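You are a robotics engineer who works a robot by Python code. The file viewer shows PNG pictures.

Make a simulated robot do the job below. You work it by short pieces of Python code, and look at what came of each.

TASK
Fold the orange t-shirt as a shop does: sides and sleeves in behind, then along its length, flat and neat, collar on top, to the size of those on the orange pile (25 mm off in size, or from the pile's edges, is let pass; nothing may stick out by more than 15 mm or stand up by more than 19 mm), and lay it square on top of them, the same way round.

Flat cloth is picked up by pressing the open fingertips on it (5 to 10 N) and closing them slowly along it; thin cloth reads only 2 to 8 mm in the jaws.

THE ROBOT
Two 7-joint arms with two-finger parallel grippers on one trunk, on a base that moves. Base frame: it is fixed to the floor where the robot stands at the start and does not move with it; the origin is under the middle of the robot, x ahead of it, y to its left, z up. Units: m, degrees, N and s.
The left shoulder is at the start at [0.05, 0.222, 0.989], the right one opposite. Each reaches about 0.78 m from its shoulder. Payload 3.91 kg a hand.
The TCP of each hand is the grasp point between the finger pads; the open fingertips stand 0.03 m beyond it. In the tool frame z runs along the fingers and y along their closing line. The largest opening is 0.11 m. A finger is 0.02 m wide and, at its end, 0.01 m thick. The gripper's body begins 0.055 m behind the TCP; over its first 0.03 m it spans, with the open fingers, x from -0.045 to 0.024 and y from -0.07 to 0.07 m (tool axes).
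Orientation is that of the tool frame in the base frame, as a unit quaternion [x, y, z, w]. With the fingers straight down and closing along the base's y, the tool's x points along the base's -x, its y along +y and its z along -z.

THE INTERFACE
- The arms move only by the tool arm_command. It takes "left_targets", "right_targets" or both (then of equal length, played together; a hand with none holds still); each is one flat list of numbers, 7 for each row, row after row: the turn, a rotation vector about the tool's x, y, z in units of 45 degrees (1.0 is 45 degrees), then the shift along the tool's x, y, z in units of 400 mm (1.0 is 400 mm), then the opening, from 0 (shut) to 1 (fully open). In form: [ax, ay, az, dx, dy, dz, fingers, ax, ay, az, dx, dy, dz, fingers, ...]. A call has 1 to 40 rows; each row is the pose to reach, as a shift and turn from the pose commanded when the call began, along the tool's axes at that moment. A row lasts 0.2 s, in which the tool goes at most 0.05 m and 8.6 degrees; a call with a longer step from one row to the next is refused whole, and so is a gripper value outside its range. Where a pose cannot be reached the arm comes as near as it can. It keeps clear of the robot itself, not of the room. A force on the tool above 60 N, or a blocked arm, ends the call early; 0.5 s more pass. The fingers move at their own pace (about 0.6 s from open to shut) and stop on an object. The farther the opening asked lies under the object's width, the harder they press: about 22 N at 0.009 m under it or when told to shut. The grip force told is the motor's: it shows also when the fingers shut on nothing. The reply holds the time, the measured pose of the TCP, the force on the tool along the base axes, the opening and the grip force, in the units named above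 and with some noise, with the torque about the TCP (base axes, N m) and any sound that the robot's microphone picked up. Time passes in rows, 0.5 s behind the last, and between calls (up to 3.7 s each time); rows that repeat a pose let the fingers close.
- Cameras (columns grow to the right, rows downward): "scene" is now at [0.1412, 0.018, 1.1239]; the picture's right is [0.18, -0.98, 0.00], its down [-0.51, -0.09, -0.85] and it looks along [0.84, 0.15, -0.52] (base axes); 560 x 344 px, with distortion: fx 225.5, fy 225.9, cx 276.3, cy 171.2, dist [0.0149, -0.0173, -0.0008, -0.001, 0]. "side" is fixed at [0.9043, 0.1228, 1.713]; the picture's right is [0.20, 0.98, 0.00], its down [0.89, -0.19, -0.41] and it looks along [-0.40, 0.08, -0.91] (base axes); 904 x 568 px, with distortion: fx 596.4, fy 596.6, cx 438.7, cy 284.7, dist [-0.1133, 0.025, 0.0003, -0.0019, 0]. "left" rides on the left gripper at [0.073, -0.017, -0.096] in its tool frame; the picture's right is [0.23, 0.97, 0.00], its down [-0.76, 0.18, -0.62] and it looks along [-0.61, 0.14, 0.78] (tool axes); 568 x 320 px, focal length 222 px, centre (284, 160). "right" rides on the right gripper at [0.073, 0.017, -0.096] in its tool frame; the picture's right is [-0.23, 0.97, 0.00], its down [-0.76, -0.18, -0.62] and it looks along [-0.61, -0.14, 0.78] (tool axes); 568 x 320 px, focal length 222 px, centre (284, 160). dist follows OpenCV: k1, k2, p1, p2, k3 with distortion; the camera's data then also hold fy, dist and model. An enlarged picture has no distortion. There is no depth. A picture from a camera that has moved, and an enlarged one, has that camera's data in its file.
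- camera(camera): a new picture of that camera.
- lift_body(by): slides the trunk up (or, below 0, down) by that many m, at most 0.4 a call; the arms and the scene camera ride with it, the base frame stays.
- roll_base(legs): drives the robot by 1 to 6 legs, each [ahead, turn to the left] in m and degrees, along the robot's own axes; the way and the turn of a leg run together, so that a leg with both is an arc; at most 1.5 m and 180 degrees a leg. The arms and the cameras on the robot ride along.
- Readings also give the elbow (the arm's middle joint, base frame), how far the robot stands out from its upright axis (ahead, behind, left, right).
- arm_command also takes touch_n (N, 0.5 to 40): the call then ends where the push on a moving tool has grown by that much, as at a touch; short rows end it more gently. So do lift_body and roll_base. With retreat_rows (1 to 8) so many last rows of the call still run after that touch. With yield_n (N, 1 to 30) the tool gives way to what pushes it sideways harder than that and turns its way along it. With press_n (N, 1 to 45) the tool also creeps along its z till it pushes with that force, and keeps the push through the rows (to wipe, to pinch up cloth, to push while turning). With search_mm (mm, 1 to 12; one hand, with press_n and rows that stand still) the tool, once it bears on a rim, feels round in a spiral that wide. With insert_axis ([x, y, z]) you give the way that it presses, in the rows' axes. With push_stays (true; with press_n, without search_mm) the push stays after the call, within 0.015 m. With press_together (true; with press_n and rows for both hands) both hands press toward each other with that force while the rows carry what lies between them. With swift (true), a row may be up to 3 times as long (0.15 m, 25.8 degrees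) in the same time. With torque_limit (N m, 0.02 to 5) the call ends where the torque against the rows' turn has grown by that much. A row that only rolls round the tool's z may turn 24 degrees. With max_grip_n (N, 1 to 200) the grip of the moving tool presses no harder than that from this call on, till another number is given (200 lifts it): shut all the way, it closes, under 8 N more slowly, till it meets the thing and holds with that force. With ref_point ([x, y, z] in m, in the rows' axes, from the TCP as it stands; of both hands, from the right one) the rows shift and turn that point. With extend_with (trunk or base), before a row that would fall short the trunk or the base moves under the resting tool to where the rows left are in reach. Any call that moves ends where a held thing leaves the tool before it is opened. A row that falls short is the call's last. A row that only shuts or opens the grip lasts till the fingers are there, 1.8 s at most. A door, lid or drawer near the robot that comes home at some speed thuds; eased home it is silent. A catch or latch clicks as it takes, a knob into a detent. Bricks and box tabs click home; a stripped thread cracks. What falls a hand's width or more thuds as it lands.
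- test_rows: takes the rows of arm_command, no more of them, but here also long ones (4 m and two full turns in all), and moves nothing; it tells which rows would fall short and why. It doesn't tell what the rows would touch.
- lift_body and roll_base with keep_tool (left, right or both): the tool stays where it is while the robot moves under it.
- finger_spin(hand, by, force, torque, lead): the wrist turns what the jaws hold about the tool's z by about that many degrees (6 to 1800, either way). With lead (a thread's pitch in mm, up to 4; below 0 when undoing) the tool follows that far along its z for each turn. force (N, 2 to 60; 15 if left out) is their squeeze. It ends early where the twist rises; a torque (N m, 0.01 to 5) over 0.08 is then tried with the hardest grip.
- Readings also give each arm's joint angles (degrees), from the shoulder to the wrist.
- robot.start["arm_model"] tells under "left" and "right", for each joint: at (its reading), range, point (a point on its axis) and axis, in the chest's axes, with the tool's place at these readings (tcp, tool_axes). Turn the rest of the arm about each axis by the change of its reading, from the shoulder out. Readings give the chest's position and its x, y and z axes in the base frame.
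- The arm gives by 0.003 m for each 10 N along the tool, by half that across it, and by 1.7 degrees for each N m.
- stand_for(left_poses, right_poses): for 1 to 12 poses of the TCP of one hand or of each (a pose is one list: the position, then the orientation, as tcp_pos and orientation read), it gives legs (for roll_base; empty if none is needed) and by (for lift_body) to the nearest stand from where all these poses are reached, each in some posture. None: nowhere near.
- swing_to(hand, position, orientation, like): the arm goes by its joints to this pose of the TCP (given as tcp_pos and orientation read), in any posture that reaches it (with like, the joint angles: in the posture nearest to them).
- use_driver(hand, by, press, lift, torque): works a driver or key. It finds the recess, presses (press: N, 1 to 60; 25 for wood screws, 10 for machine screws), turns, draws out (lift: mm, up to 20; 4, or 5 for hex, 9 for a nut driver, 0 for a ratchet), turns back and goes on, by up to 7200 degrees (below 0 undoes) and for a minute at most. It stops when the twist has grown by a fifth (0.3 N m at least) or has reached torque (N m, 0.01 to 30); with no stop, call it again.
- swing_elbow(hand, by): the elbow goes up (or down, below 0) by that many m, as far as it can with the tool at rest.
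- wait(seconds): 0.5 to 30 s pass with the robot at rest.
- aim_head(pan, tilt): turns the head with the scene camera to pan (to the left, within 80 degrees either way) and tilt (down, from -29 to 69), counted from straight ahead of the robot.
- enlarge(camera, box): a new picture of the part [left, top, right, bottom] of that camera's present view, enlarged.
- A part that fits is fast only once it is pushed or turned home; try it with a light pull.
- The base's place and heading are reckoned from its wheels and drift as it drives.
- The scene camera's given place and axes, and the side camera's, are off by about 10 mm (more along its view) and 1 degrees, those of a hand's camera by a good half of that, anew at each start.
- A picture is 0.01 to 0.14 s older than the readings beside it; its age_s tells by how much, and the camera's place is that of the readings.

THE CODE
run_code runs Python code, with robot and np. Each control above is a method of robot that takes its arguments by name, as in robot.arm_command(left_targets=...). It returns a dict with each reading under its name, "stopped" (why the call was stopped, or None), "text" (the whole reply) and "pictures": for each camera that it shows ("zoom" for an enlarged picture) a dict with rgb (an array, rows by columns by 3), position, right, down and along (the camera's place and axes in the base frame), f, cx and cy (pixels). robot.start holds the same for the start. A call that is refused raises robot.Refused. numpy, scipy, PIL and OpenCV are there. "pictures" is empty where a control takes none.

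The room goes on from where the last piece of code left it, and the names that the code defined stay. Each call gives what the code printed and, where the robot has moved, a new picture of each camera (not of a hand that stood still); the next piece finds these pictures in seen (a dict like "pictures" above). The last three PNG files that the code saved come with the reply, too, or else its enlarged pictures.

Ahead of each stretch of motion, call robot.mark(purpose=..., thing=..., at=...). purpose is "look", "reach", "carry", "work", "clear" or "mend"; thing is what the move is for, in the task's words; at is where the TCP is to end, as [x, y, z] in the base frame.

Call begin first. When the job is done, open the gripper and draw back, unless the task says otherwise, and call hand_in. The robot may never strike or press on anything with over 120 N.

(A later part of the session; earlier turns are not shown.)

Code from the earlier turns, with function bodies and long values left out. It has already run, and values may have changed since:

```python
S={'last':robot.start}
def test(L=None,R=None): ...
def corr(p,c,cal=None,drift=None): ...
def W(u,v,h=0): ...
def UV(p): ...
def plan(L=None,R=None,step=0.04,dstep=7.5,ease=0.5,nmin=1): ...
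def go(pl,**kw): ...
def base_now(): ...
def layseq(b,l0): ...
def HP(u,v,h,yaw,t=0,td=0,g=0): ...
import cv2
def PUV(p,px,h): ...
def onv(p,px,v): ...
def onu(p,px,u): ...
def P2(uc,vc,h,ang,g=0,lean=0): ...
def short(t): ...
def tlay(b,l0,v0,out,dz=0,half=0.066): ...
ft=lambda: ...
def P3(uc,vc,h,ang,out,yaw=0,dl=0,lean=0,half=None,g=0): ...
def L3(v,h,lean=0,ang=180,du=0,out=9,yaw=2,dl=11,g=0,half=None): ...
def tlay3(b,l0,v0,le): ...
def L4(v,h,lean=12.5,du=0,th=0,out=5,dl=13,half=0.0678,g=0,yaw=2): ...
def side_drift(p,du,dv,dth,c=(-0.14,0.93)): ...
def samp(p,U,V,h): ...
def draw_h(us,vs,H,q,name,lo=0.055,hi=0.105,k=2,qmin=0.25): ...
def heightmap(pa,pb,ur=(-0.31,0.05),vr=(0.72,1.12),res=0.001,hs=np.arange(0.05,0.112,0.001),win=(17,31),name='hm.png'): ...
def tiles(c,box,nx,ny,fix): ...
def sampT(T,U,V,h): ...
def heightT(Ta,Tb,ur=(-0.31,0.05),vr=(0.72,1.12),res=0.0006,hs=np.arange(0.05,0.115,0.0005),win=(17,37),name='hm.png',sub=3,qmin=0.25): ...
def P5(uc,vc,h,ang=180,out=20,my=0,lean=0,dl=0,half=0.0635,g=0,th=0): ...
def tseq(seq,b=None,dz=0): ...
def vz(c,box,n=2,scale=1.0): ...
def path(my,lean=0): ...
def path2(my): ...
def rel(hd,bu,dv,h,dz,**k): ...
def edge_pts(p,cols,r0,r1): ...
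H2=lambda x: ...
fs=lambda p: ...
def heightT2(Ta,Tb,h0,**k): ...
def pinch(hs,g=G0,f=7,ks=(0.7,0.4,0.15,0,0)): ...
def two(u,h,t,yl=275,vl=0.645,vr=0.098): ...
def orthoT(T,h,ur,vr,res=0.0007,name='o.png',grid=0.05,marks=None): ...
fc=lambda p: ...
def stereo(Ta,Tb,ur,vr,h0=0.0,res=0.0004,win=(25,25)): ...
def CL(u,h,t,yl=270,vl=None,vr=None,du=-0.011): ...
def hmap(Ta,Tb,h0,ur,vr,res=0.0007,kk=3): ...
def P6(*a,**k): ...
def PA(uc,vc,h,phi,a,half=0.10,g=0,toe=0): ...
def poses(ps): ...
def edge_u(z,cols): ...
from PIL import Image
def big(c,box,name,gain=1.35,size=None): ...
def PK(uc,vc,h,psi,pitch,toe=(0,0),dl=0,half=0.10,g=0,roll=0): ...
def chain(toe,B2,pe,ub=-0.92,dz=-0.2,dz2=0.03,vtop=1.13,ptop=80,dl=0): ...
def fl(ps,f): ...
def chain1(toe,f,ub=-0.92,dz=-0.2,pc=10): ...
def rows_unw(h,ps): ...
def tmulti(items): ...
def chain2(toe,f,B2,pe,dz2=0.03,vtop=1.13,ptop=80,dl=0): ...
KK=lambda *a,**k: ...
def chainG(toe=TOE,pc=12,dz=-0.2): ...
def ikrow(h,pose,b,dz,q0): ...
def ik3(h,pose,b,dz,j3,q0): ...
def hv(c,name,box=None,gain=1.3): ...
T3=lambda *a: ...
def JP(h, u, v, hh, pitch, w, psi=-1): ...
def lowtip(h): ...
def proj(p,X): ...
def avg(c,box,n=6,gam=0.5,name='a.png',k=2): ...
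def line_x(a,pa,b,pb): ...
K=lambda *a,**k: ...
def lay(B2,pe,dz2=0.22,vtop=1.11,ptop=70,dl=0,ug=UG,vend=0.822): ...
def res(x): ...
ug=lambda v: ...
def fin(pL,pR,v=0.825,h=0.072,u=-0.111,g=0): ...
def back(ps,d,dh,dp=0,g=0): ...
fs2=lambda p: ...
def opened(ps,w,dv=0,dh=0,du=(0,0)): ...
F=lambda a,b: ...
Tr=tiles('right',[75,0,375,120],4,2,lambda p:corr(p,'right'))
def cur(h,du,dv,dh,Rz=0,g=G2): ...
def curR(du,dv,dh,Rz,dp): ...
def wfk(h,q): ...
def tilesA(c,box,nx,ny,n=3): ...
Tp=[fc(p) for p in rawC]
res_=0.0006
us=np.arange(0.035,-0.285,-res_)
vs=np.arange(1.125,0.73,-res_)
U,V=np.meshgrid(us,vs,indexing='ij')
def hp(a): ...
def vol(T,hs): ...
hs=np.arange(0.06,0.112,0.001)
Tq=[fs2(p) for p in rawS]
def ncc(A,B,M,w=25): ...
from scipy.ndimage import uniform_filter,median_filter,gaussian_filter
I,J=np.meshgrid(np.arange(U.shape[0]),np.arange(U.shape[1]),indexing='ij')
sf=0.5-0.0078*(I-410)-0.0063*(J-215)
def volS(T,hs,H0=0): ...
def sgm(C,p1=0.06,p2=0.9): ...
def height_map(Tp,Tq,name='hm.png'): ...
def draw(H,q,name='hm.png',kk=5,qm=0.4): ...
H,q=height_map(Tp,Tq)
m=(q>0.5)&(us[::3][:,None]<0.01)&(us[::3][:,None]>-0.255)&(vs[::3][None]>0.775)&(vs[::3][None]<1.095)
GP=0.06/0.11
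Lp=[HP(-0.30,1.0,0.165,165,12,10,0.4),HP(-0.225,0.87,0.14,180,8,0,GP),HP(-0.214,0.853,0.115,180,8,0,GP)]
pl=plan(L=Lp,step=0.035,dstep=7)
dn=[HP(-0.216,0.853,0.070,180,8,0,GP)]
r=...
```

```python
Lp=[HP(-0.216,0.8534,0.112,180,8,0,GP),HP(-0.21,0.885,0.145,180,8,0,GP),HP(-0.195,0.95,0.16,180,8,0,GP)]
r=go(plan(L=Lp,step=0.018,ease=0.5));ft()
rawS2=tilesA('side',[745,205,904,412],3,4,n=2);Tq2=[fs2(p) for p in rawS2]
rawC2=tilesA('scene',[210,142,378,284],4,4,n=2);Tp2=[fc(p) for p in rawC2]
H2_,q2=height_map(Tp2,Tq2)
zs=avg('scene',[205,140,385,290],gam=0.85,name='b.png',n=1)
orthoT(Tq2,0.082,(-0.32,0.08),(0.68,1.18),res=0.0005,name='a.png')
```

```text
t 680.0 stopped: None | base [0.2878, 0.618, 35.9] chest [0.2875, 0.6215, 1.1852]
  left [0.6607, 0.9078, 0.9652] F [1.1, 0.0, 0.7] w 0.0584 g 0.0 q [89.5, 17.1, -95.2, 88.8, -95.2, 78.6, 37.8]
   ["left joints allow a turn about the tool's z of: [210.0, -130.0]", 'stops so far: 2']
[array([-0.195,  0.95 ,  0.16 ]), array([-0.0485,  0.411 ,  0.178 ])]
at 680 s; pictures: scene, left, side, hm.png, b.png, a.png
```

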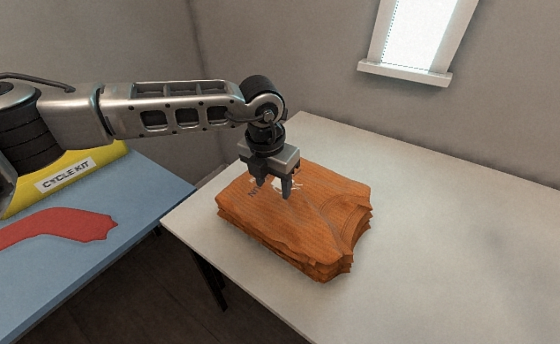

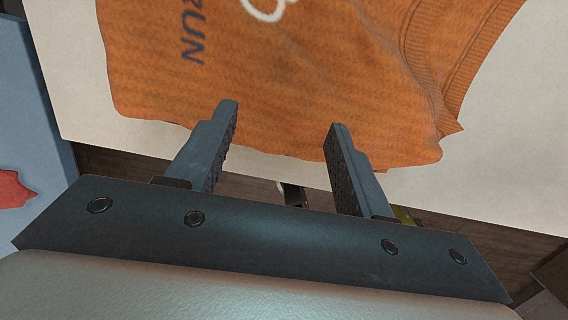

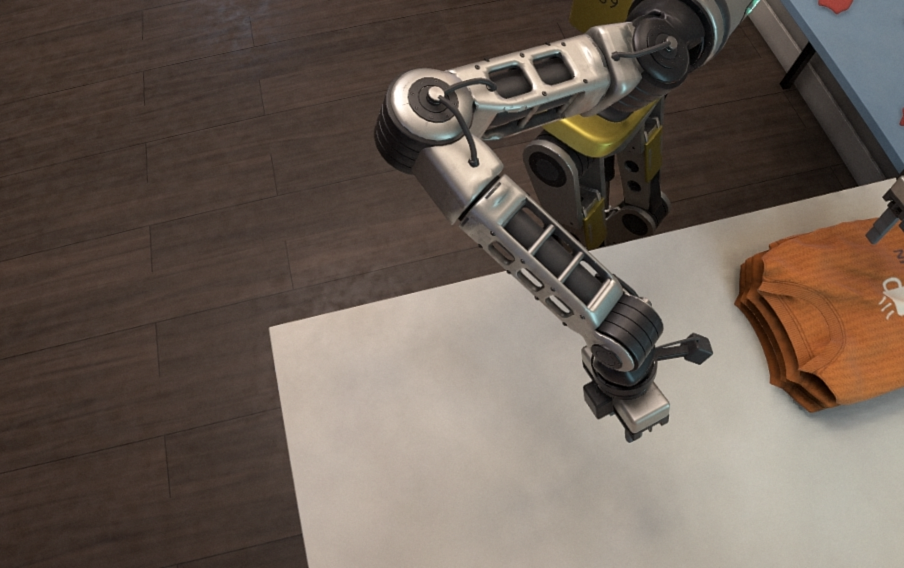

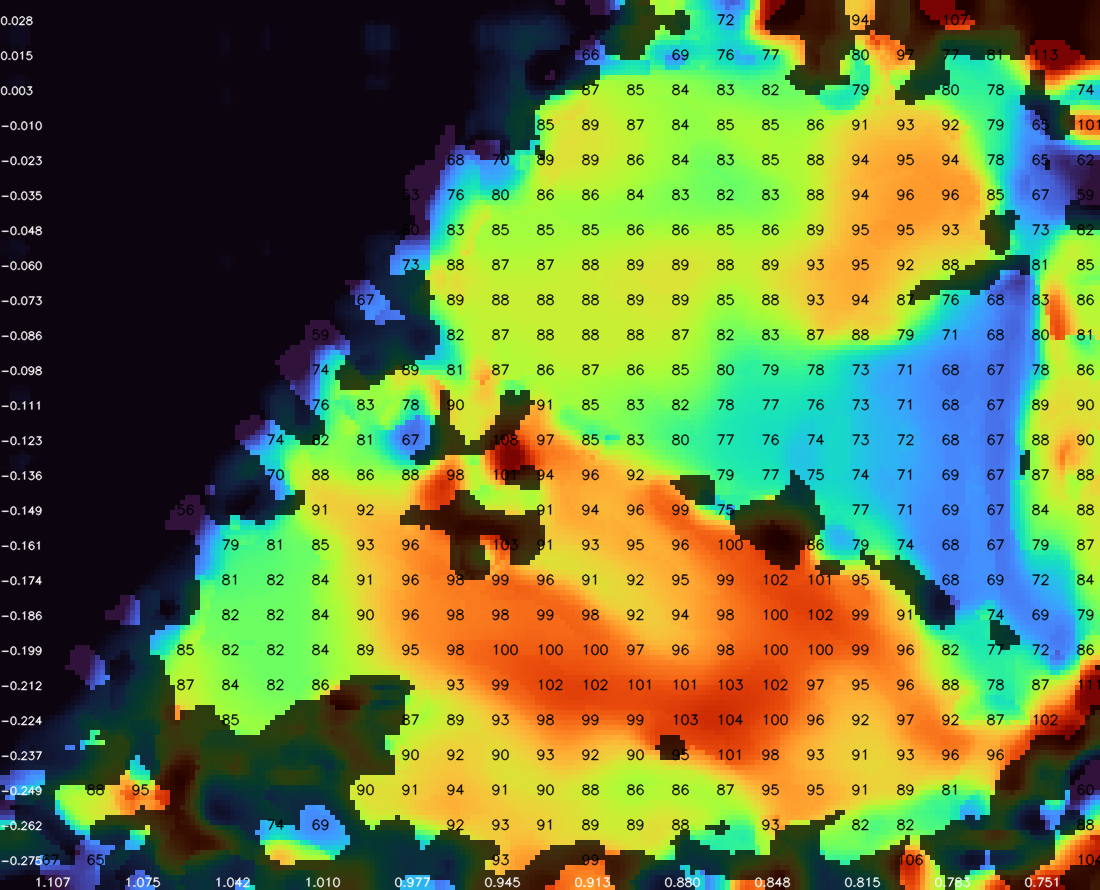

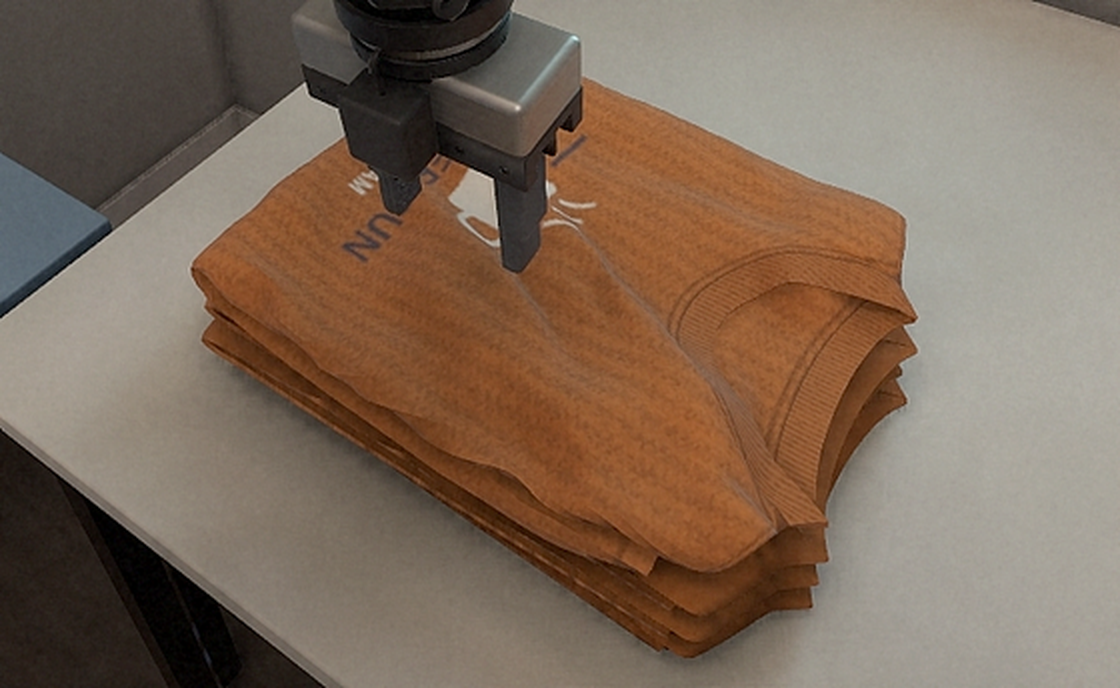

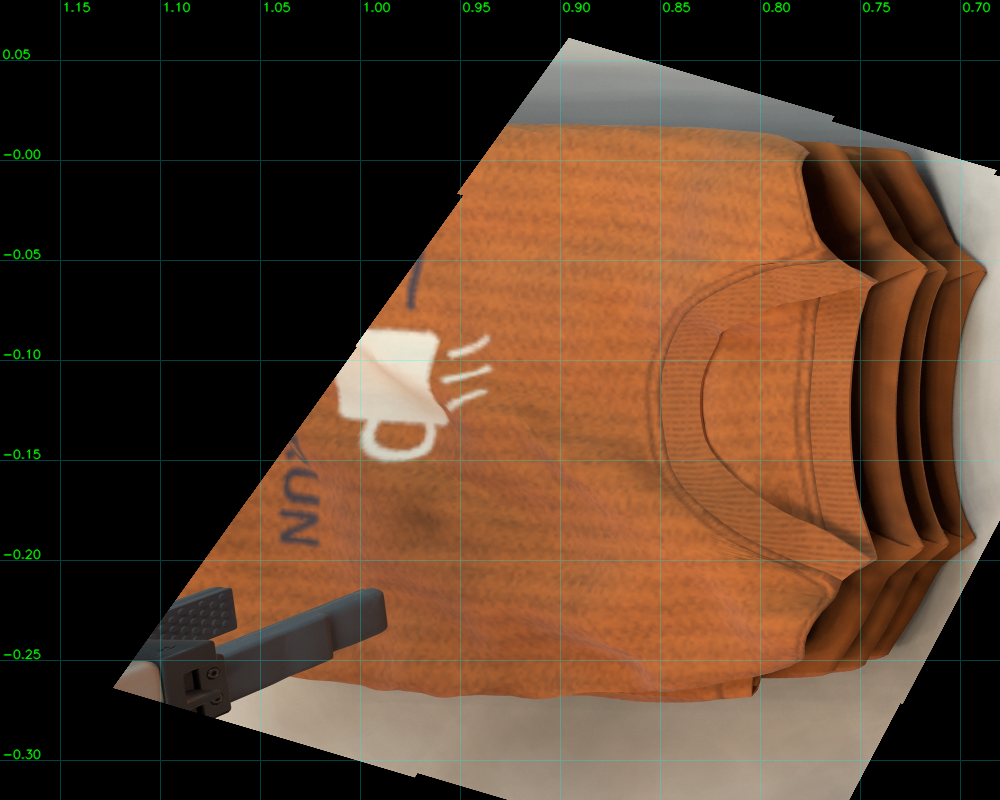

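```python
g1=0.05/0.11;g2=0.042/0.11
def pat(u,v,yaw,g,hl=0.078,hu=0.118,t=6):
    return [HP(u,v,hu,yaw,t,0,g),HP(u,v,hl,yaw,t,0,g)]
def dopat(u,v,yaw,g,hl=0.074,hu=0.118,via=[]):
    a,b=pat(u,v,yaw,g,hl,hu)
    r=go(plan(L=via+[a],step=0.025,dstep=8))
    if not r or r['stopped']: return None
    r=go(plan(L=[b],step=0.005,ease=0.1),touch_n=6);ft();return r
robot.mark(purpose='work',thing='orange t-shirt',at=[float(x) for x in W(-0.197,0.935,0.106)])
r=dopat(-0.197,0.935,152,g1,hu=0.112)
if r:
    robot.mark(purpose='work',thing='orange t-shirt',at=[float(x) for x in W(-0.202,0.853,0.106)])
    r=dopat(-0.202,0.853,232,g2,hu=0.114,via=[HP(-0.197,0.935,0.115,152,6,0,g1),HP(-0.20,0.89,0.128,192,6,0,g2)])
if r:
    robot.mark(purpose='clear',thing='orange t-shirt',at=[float(x) for x in W(-0.16,1.02,0.22)])
    r=go(plan(L=[HP(-0.202,0.853,0.115,232,6,0,g2),HP(-0.19,0.92,0.165,210,8,0,g2),HP(-0.16,1.03,0.2,180,8,0,g2)],step=0.028,dstep=8));ft()
rawS2=tilesA('side',[745,205,904,412],3,4,n=2);Tq2=[fs2(p) for p in rawS2]
rawC2=tilesA('scene',[210,142,378,284],4,4,n=2);Tp2=[fc(p) for p in rawC2]
H2_,q2=height_map(Tp2,Tq2)
zs=avg('scene',[205,140,385,290],gam=0.85,name='b.png',n=1)
orthoT(Tq2,0.082,(-0.32,0.08),(0.68,1.18),res=0.0005,name='a.png')
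```

```text
t 682.0 stopped: None | base [0.2878, 0.618, 35.9] chest [0.2876, 0.6215, 1.1852]
  left [0.6605, 0.8929, 0.9181] F [1.3, -0.7, 1.7] w 0.0515 g 0.0 q [85.4, 14.0, -98.7, 86.1, -97.4, 75.3, 10.9]
   ["left joints allow a turn about the tool's z of: [180.0, -160.0]", 'stops so far: 2']
t 684.2 stopped: None | base [0.2877, 0.618, 35.9] chest [0.2873, 0.6214, 1.1852]
  left [0.6608, 0.8935, 0.8824] F [0.6, 0.7, 4.1] w 0.0502 g 0.0 q [81.8, 13.2, -100.7, 83.6, -100.2, 71.9, 10.3]
   ["left joints allow a turn about the tool's z of: [180.0, -160.0]", 'stops so far: 2']
[array([-0.197,  0.935,  0.074]), array([-0.0485,  0.411 ,  0.178 ])]
t 687.6 stopped: None | base [0.2878, 0.618, 35.9] chest [0.2876, 0.6215, 1.1872]
  left [0.6581, 0.8106, 0.9199] F [1.8, -1.2, 1.3] w 0.0416 g 0.1 q [82.6, 4.7, -96.2, 87.9, -101.7, 79.3, 102.0]
   ["left joints allow a turn about the tool's z of: [270.0, -70.0]", 'stops so far: 2']
t 689.7 stopped: None | base [0.2878, 0.618, 35.9] chest [0.2873, 0.6213, 1.1873]
  left [0.6579, 0.8106, 0.8826] F [2.1, -0.1, 5.6] w 0.0413 g 0.0 q [78.9, 4.1, -98.9, 85.6, -105.0, 75.7, 101.5]
   ["left joints allow a turn about the tool's z of: [270.0, -70.0]", 'stops so far: 2']
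[array([-0.202,  0.853,  0.074]), array([-0.0485,  0.411 ,  0.178 ])]
t 692.5 stopped: None | base [0.2877, 0.618, 35.9] chest [0.2875, 0.6215, 1.1872]
  left [0.694, 0.99, 1.0059] F [1.9, -2.1, -0.3] w 0.0416 g 0.1 q [90.9, 17.8, -90.2, 71.7, -91.6, 83.1, 19.8]
   ["left joints allow a turn about the tool's z of: [190.0, -150.0]", 'stops so far: 2']
[array([-0.16,  1.03,  0.2 ]), array([-0.0485,  0.411 ,  0.178 ])]
at 692 s; pictures: scene, left, side, hm.png, b.png, a.png
```

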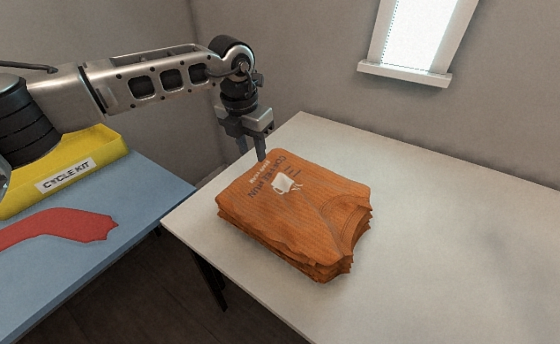

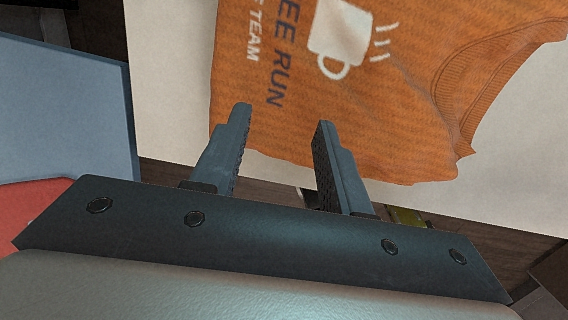

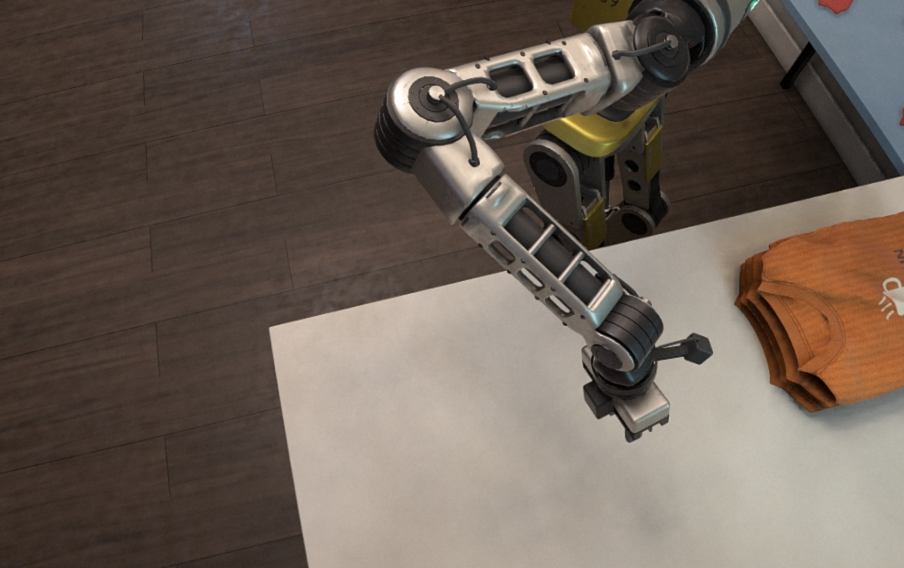

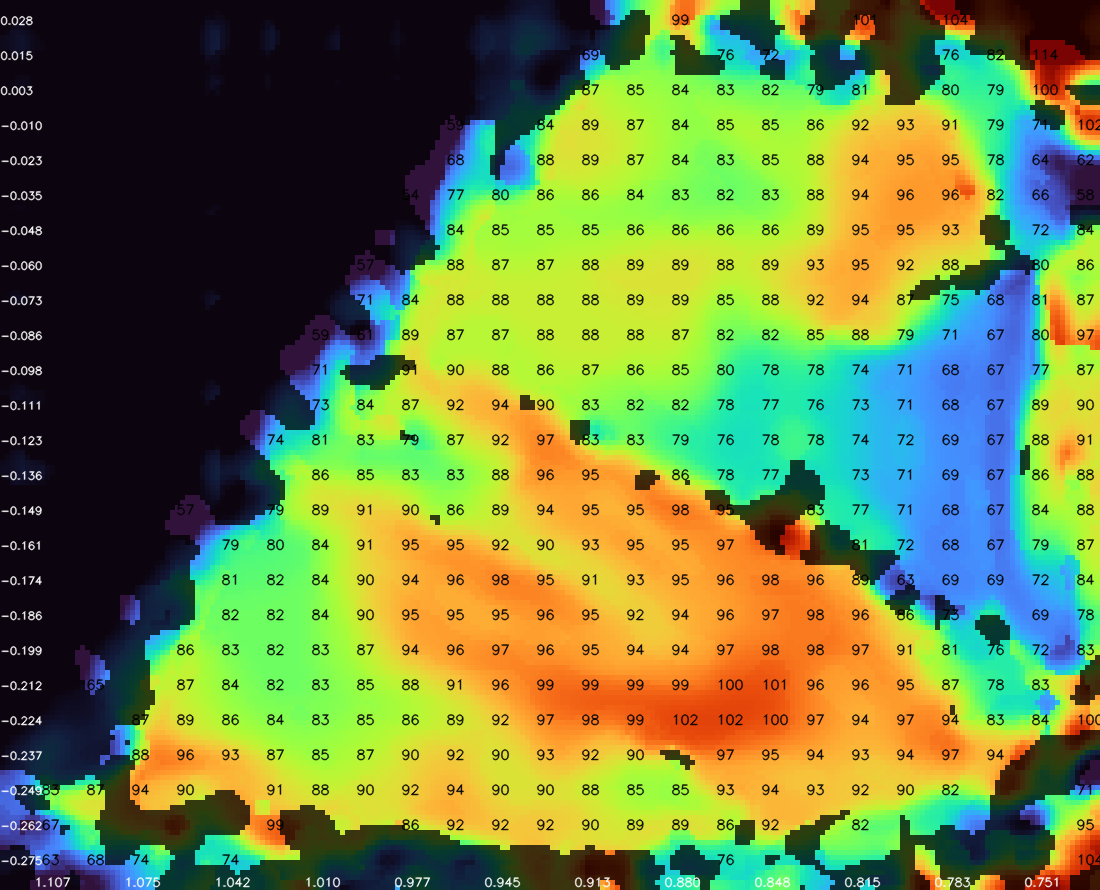

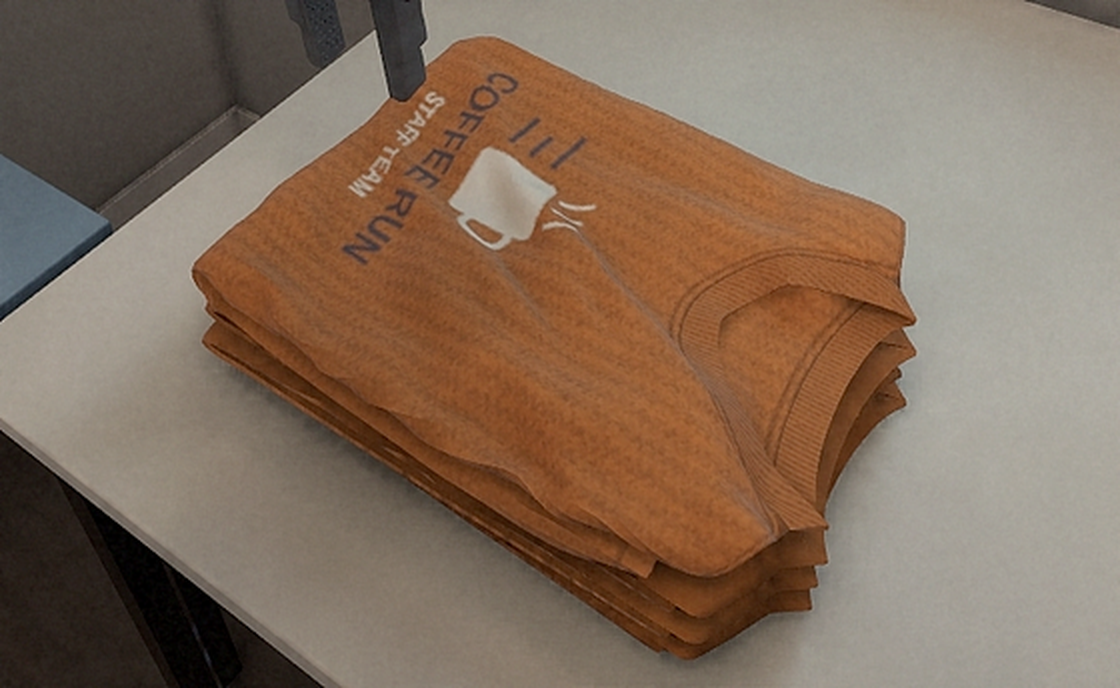

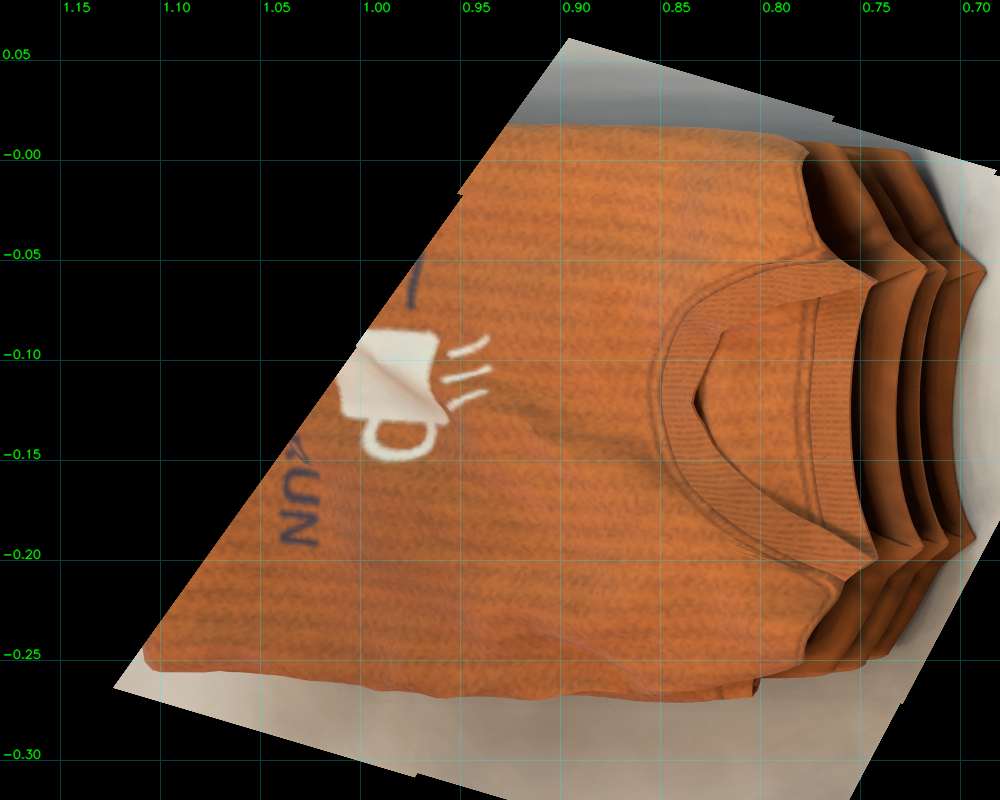

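```python
ft();print(base_now(),S['last']['clock'])
rawL=tilesA('left',[200,0,470,190],4,4,n=2);Tl2=[corr(p,'left') for p in rawL]
orthoT(Tl2,0.087,(-0.32,0.08),(0.68,1.18),res=0.0005,name='a.png')
orthoT(Tp2,0.087,(-0.32,0.08),(0.68,1.18),res=0.0005,name='b.png')
A,Am=vol(Tp2,hs);B,Bm=vol(Tl2,hs)
reg=[(slice(150,260),slice(60,180)),(slice(300,420),slice(60,180)),(slice(300,420),slice(300,420)),(slice(130,230),slice(300,420))]
for s in range(-20,21,2):
    C=ncc(A,np.roll(B,s,2),Am&np.roll(Bm,s,2)).max(0);print(s,[round(float(C[r_].mean()),3) for r_ in reg])
print(np.round(UV(Tl2[0]['position']),3))
```

```text
[array([-0.16,  1.03,  0.2 ]), array([-0.0485,  0.411 ,  0.178 ])]
[-0.5817  0.6751 34.2   ] 692.5
-20 [0.259, 0.347, 0.382, 0.289]
-18 [0.254, 0.349, 0.389, 0.284]
-16 [0.259, 0.37, 0.396, 0.287]
-14 [0.271, 0.378, 0.401, 0.295]
-12 [0.275, 0.373, 0.382, 0.296]
-10 [0.279, 0.369, 0.366, 0.304]
-8 [0.283, 0.39, 0.371, 0.37]
-6 [0.298, 0.409, 0.382, 0.484]
-4 [0.338, 0.481, 0.527, 0.526]
-2 [0.37, 0.65, 0.636, 0.45]
0 [0.346, 0.641, 0.488, 0.323]
2 [0.287, 0.443, 0.373, 0.297]
4 [0.256, 0.341, 0.368, 0.301]
6 [0.256, 0.33, 0.367, 0.295]
8 [0.26, 0.329, 0.373, 0.282]
10 [0.253, 0.346, 0.378, 0.282]
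12 [0.237, 0.348, 0.361, 0.286]
14 [0.224, 0.362, 0.364, 0.283]
16 [0.215, 0.377, 0.361, 0.279]
18 [0.212, 0.383, 0.369, 0.292]
20 [0.217, 0.378, 0.368, 0.294]
[-0.107  1.046  0.332]
at 692 s; pictures: a.png, b.png
```

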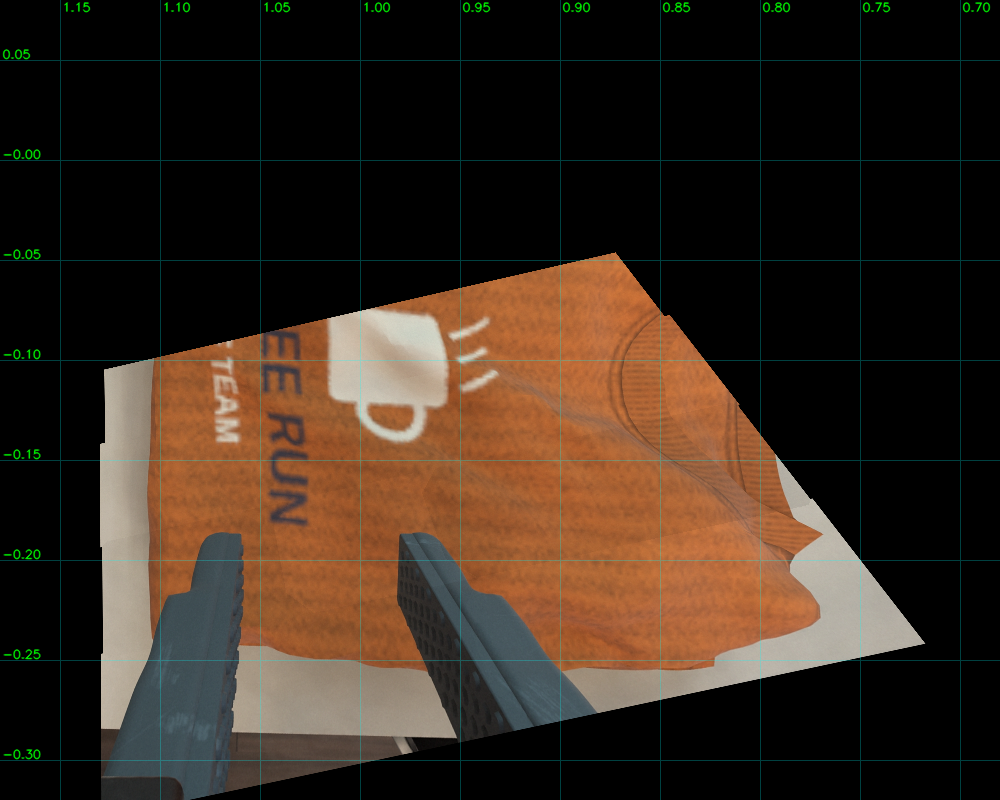

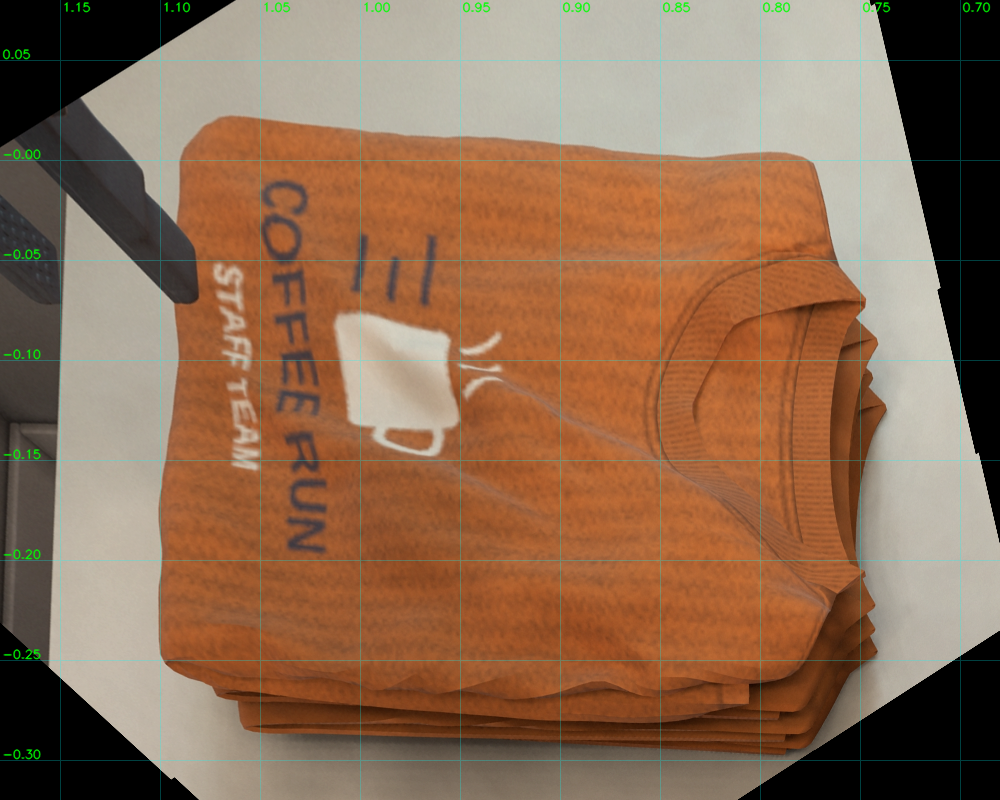

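```python
sf_side=sf.copy();hs_side=hs.copy()
hs=np.arange(0.055,0.107,0.001)
sf=-1.0+0.008*(I-360)-0.005*(J-120)
HL,qL=height_map(Tp2,Tl2,name='a.png')
m=(qL>0.5)&(q2>0.5)&(us[::3][:,None]>-0.24)&(vs[::3][None]>0.86)&(vs[::3][None]<1.0)
off=np.median((H2_-HL)[m]);print('offset',off,m.sum())
draw(HL+off,qL,'a.png',qm=0.45)
sf=sf_side;hs=hs_side
orthoT(Tr,0.087,(-0.32,0.08),(0.68,1.18),res=0.0005,name='b.png');print(np.round(UV(Tr[0]['position']),3))
```

```text
offset 0.009779036598549201 5938
[-0.115  0.675  0.231]
at 692 s; pictures: a.png, b.png
```

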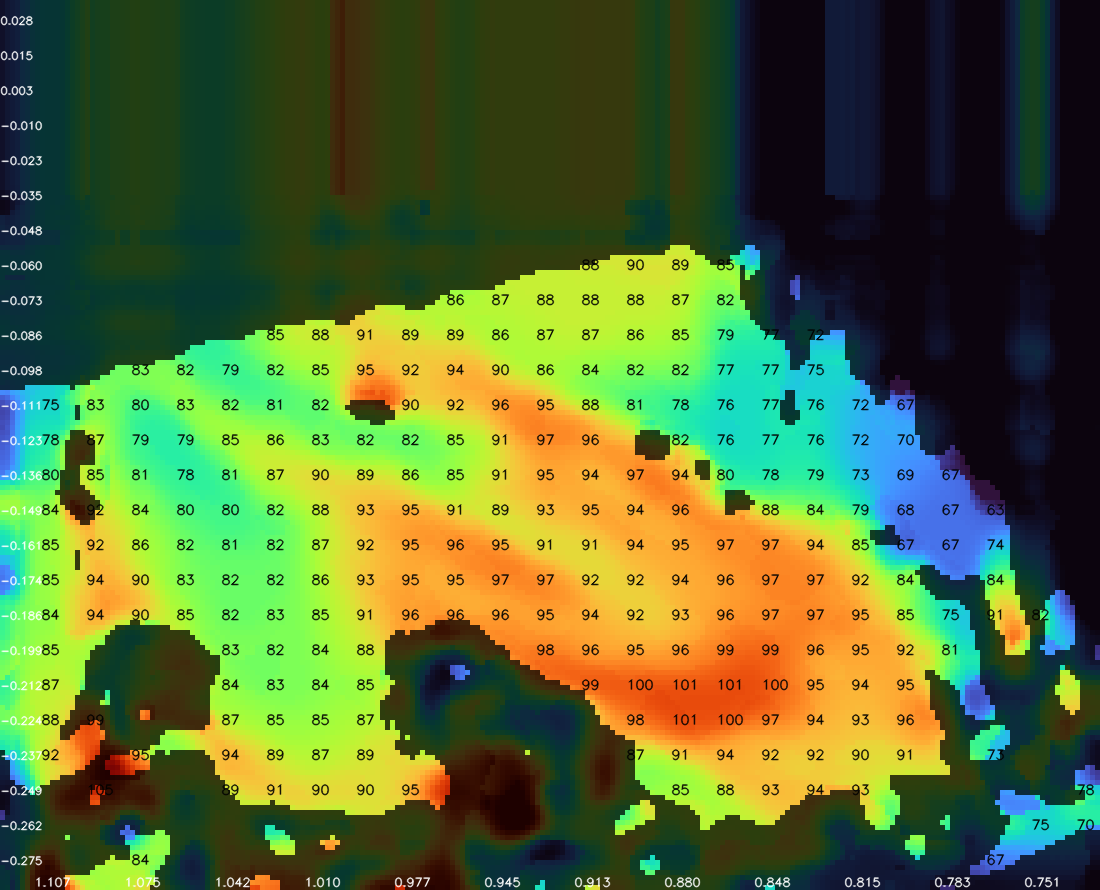

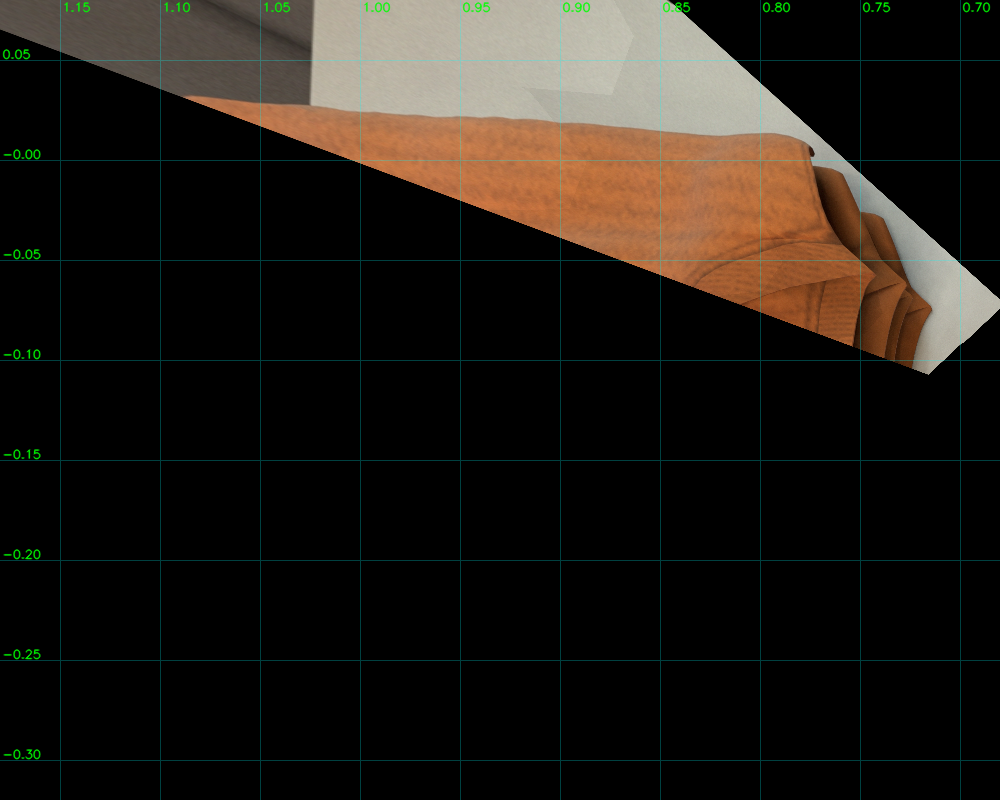

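```python
g1=0.04/0.11
a=HP(-0.03,1.055,0.16,185,20,8,g1)
b=[HP(-0.012,1.055,0.115,185,20,8,g1),HP(-0.008,1.055,0.076,185,20,8,g1)]
pl=plan(L=[HP(-0.09,1.045,0.185,182,14,5,g1),a],step=0.03,dstep=7)
t=test(pl['left']+b);print(t)
if 'every row' in t:
    robot.mark(purpose='work',thing='orange t-shirt',at=[float(x) for x in b[-1][0]])
    r=go(pl);ft()
    rawL=tilesA('left',[170,0,450,200],4,4,n=2);Tl3=[corr(p,'left') for p in rawL];print(np.round(UV(Tl3[0]['position']),3))
    orthoT(Tl3,0.08,(-0.32,0.08),(0.68,1.18),res=0.0005,name='a.png')
```

```text
left hand would fall short: row 6, 7 (row 6: the arm is stretched; short by 0.044 m and 0.0 degrees; no clear posture reaches the last pose from here; it does with the base 0.1 m ahead and 0.0 to the left; with extend_with the robot looks for a place from which the rows are in reach)
at 692 s; pictures: scene, side
```

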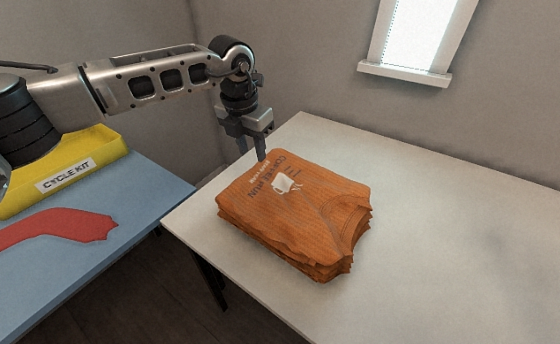

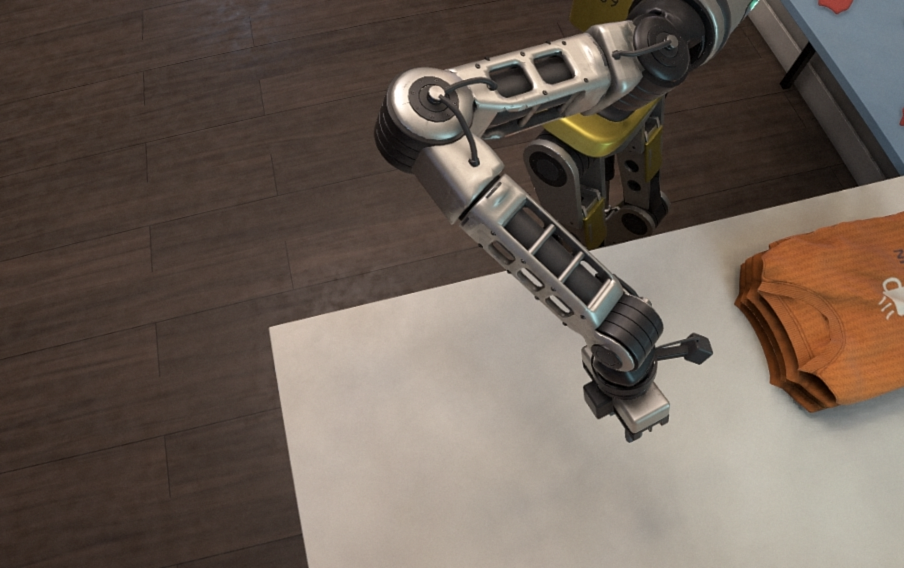

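```python
for TL in(32,38,44):
    a=HP(-0.035,1.055,0.165,190,TL,12,g1)
    b=[HP(-0.012,1.055,0.115,190,TL,12,g1),HP(-0.008,1.055,0.076,190,TL,12,g1)]
    pl=plan(L=[HP(-0.095,1.045,0.185,185,20,8,g1),a],step=0.03,dstep=7)
    t=test(pl['left']+b);print(TL,t)
    if 'every row' in t: break
if 'every row' in t:
    robot.mark(purpose='work',thing='orange t-shirt',at=[float(x) for x in b[-1][0]])
    r=go(pl);ft()
    rawL=tilesA('left',[170,0,450,200],4,4,n=2);Tl3=[corr(p,'left') for p in rawL];print(np.round(UV(Tl3[0]['position']),3))
    orthoT(Tl3,0.08,(-0.32,0.08),(0.68,1.18),res=0.0005,name='a.png')
```

```text
32 every row is in reach
t 694.1 stopped: None | base [0.2877, 0.618, 35.9] chest [0.2875, 0.6216, 1.1872]
  left [0.8064, 1.0138, 0.9663] F [3.0, -2.3, 0.5] w 0.0416 g 0.1 q [84.0, 7.9, -91.5, 54.0, -108.1, 55.8, 27.0]
   ["left joints allow a turn about the tool's z of: [200.0, -150.0]", 'stops so far: 2']
[array([-0.035,  1.055,  0.165]), array([-0.0485,  0.411 ,  0.178 ])]
[-0.043  1.066  0.307]
at 694 s; pictures: scene, left, side, a.png
```

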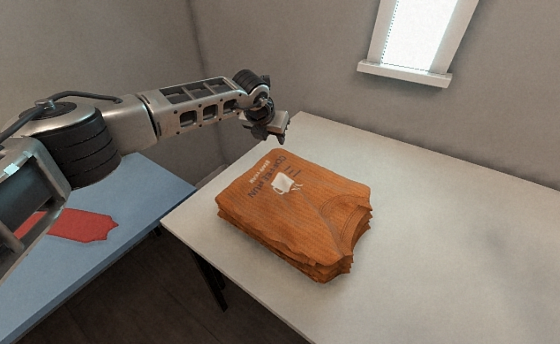

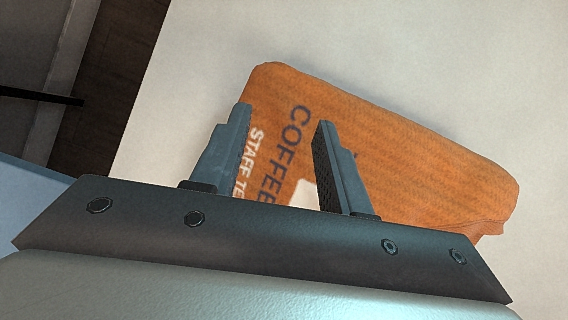

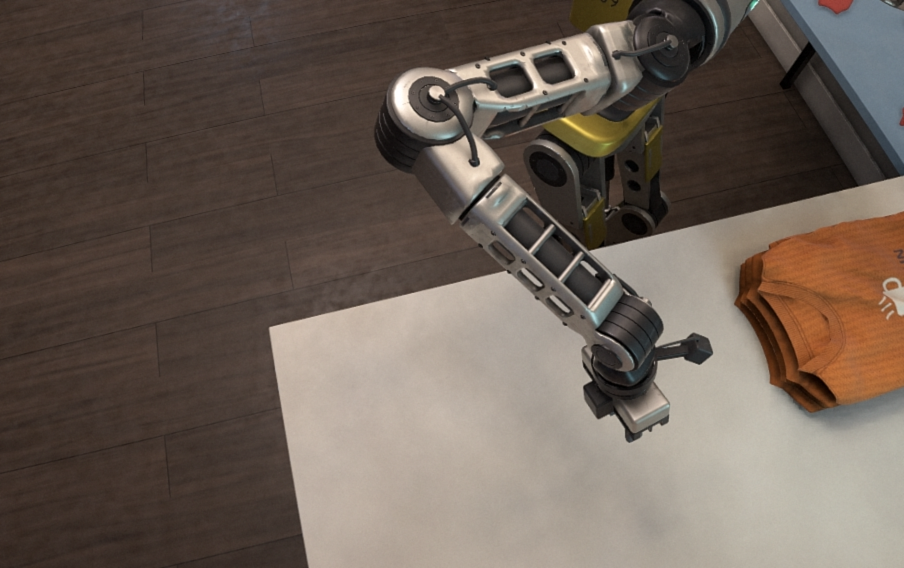

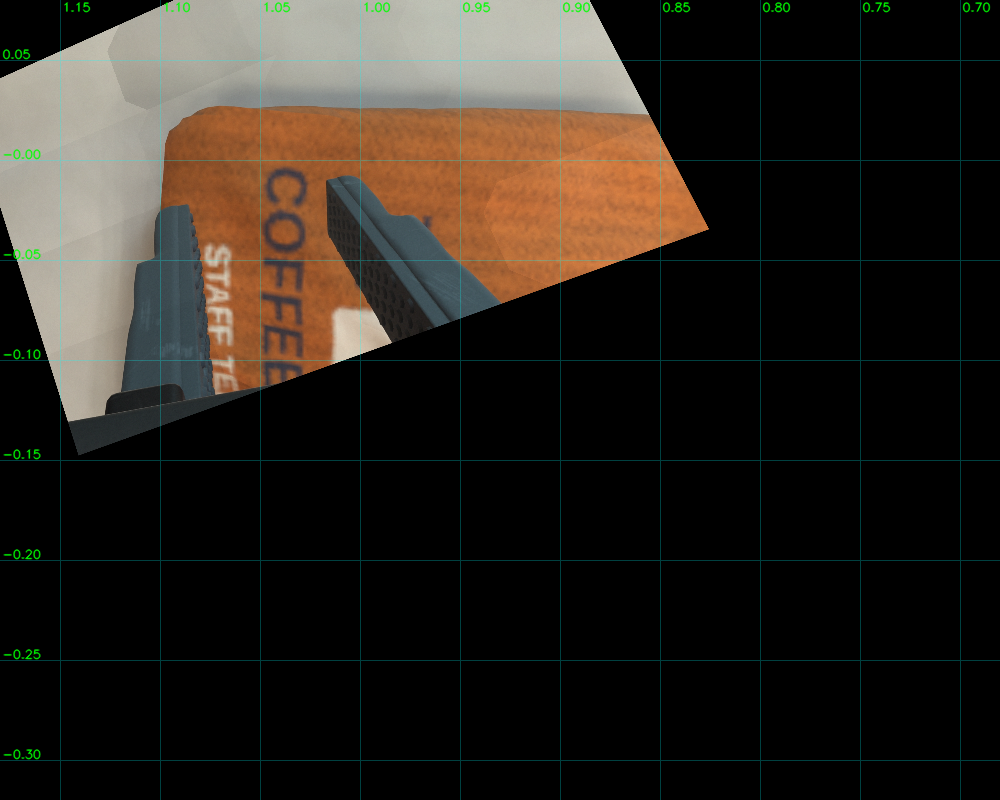

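```python
rawC3=tilesA('scene',[210,142,378,284],4,4,n=2);Tp3=[fc(p) for p in rawC3]
hs=np.arange(0.055,0.107,0.001)
A,Am=vol(Tp3,hs);B,Bm=vol(Tl3,hs)
reg=[(slice(30,80),slice(70,200)),(slice(30,90),slice(230,400)),(slice(100,220),slice(85,165))]
best=[]
for s in range(-10,11,1):
    C=ncc(A,np.roll(B,s,2),Am&np.roll(Bm,s,2)).max(0);best.append([s]+[round(float(C[r_].mean()),3) for r_ in reg])
best=np.array(best);s0=[best[best[:,k].argmax(),0] for k in(1,2,3)];print(s0,best.max(0))
sf=np.full(I.shape,np.median(s0))+0.0
HL3,qL3=height_map(Tp3,Tl3,name='a.png')
m=(qL3>0.5)&(q2>0.5)&(us[::3][:,None]<0.005)&(vs[::3][None]>0.87)&(vs[::3][None]<0.94)
off3=np.median((H2_-HL3)[m]);print('offset',off3,m.sum())
draw(HL3+off3,qL3,'a.png',qm=0.45)
sf=sf_side;hs=hs_side
```

```text
[np.float64(-6.0), np.float64(-8.0), np.float64(-4.0)] [10.     0.734  0.683  0.725]
offset 0.009246873265982052 866
at 694 s; pictures: a.png
```

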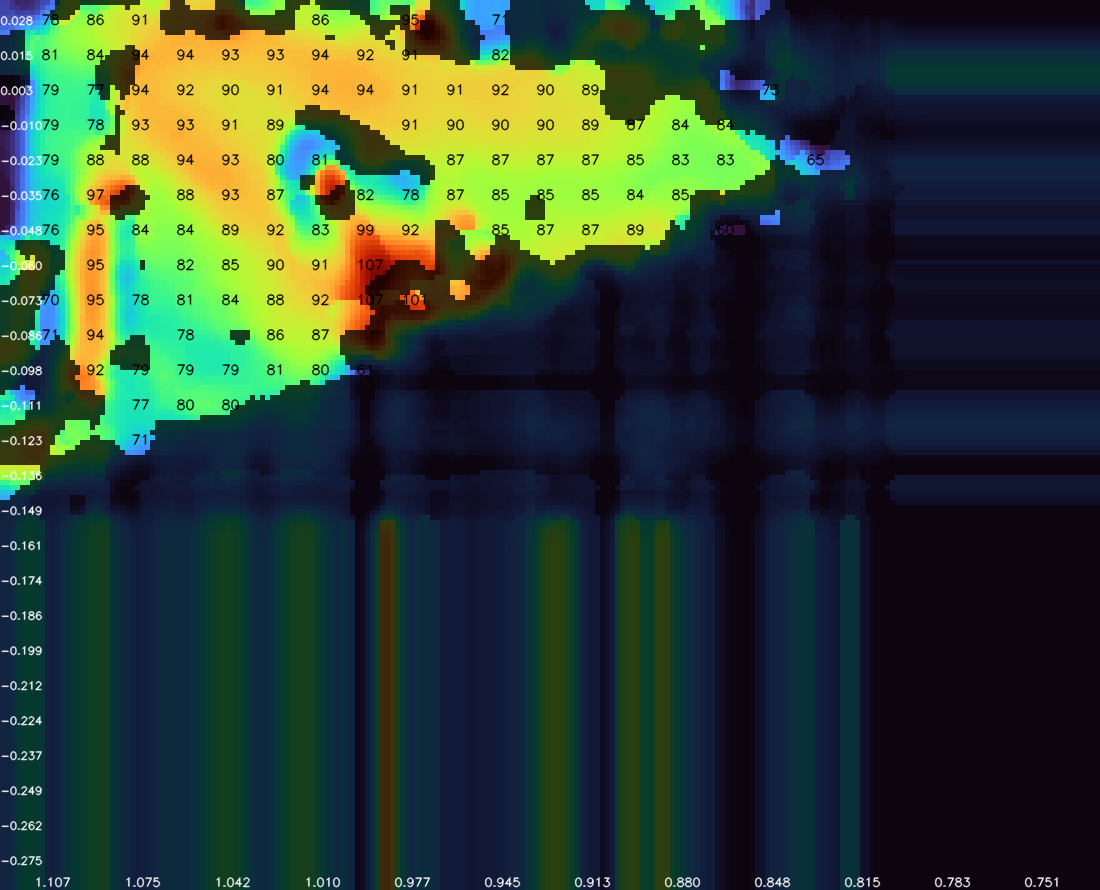

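```python
g3=0.03/0.11
robot.mark(purpose='work',thing='orange t-shirt',at=[float(x) for x in W(-0.238,0.88,0.11)])
pl=plan(L=[HP(-0.13,0.97,0.165,185,18,8,g3),HP(-0.215,0.89,0.135,180,7,0,g3),HP(-0.228,0.88,0.108,180,4,0,g3)],step=0.032,dstep=7)
st=[HP(u,0.88,h,180,4,0,g3) for u,h in[(-0.228,0.100),(-0.228,0.092),(-0.229,0.085),(-0.231,0.081),(-0.234,0.080),(-0.237,0.080),(-0.239,0.080),(-0.239,0.080),(-0.239,0.086),(-0.239,0.097),(-0.239,0.112)]]
pl['left']+=st;print(len(pl['left']))
r=go(pl)
if r and not r['stopped']:
    robot.mark(purpose='clear',thing='orange t-shirt',at=[float(x) for x in W(-0.36,1.10,0.22)])
    r=go(plan(L=[HP(-0.26,0.92,0.165,176,6,0,g3),HP(-0.31,1.02,0.195,163,11,15,0.4),HP(-0.36,1.11,0.195,150,14,25,0.5)],step=0.035,dstep=7));ft()
rawS2=tilesA('side',[745,205,904,412],3,4,n=2);Tq2=[fs2(p) for p in rawS2]
rawC2=tilesA('scene',[210,142,378,284],4,4,n=2);Tp2=[fc(p) for p in rawC2]
H2_,q2=height_map(Tp2,Tq2)
zs=avg('scene',[205,140,385,290],gam=0.85,name='b.png',n=1)
orthoT(Tq2,0.082,(-0.32,0.08),(0.68,1.18),res=0.0005,name='a.png')
```

```text
21
t 699.3 stopped: None | base [0.2878, 0.618, 35.9] chest [0.2876, 0.6215, 1.1872]
  left [0.6211, 0.8374, 0.9182] F [-0.5, -2.0, 0.2] w 0.0284 g 0.0 q [83.6, 12.5, -97.7, 96.8, -100.3, 79.1, 51.3]
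   ["left joints allow a turn about the tool's z of: [220.0, -120.0]", 'stops so far: 2']
t 701.7 stopped: None | base [0.2877, 0.618, 35.9] chest [0.2873, 0.6216, 1.186]
  left [0.4888, 1.0603, 1.0001] F [0.8, -1.6, 1.1] w 0.0545 g 0.1 q [94.3, 62.0, -95.3, 119.9, -99.4, 78.6, -5.5]
   ["left joints allow a turn about the tool's z of: [160.0, -180.0]", 'stops so far: 2']
[array([-0.36 ,  1.11 ,  0.195]), array([-0.0485,  0.411 ,  0.178 ])]
at 702 s; pictures: scene, left, side, hm.png, b.png, a.png
```

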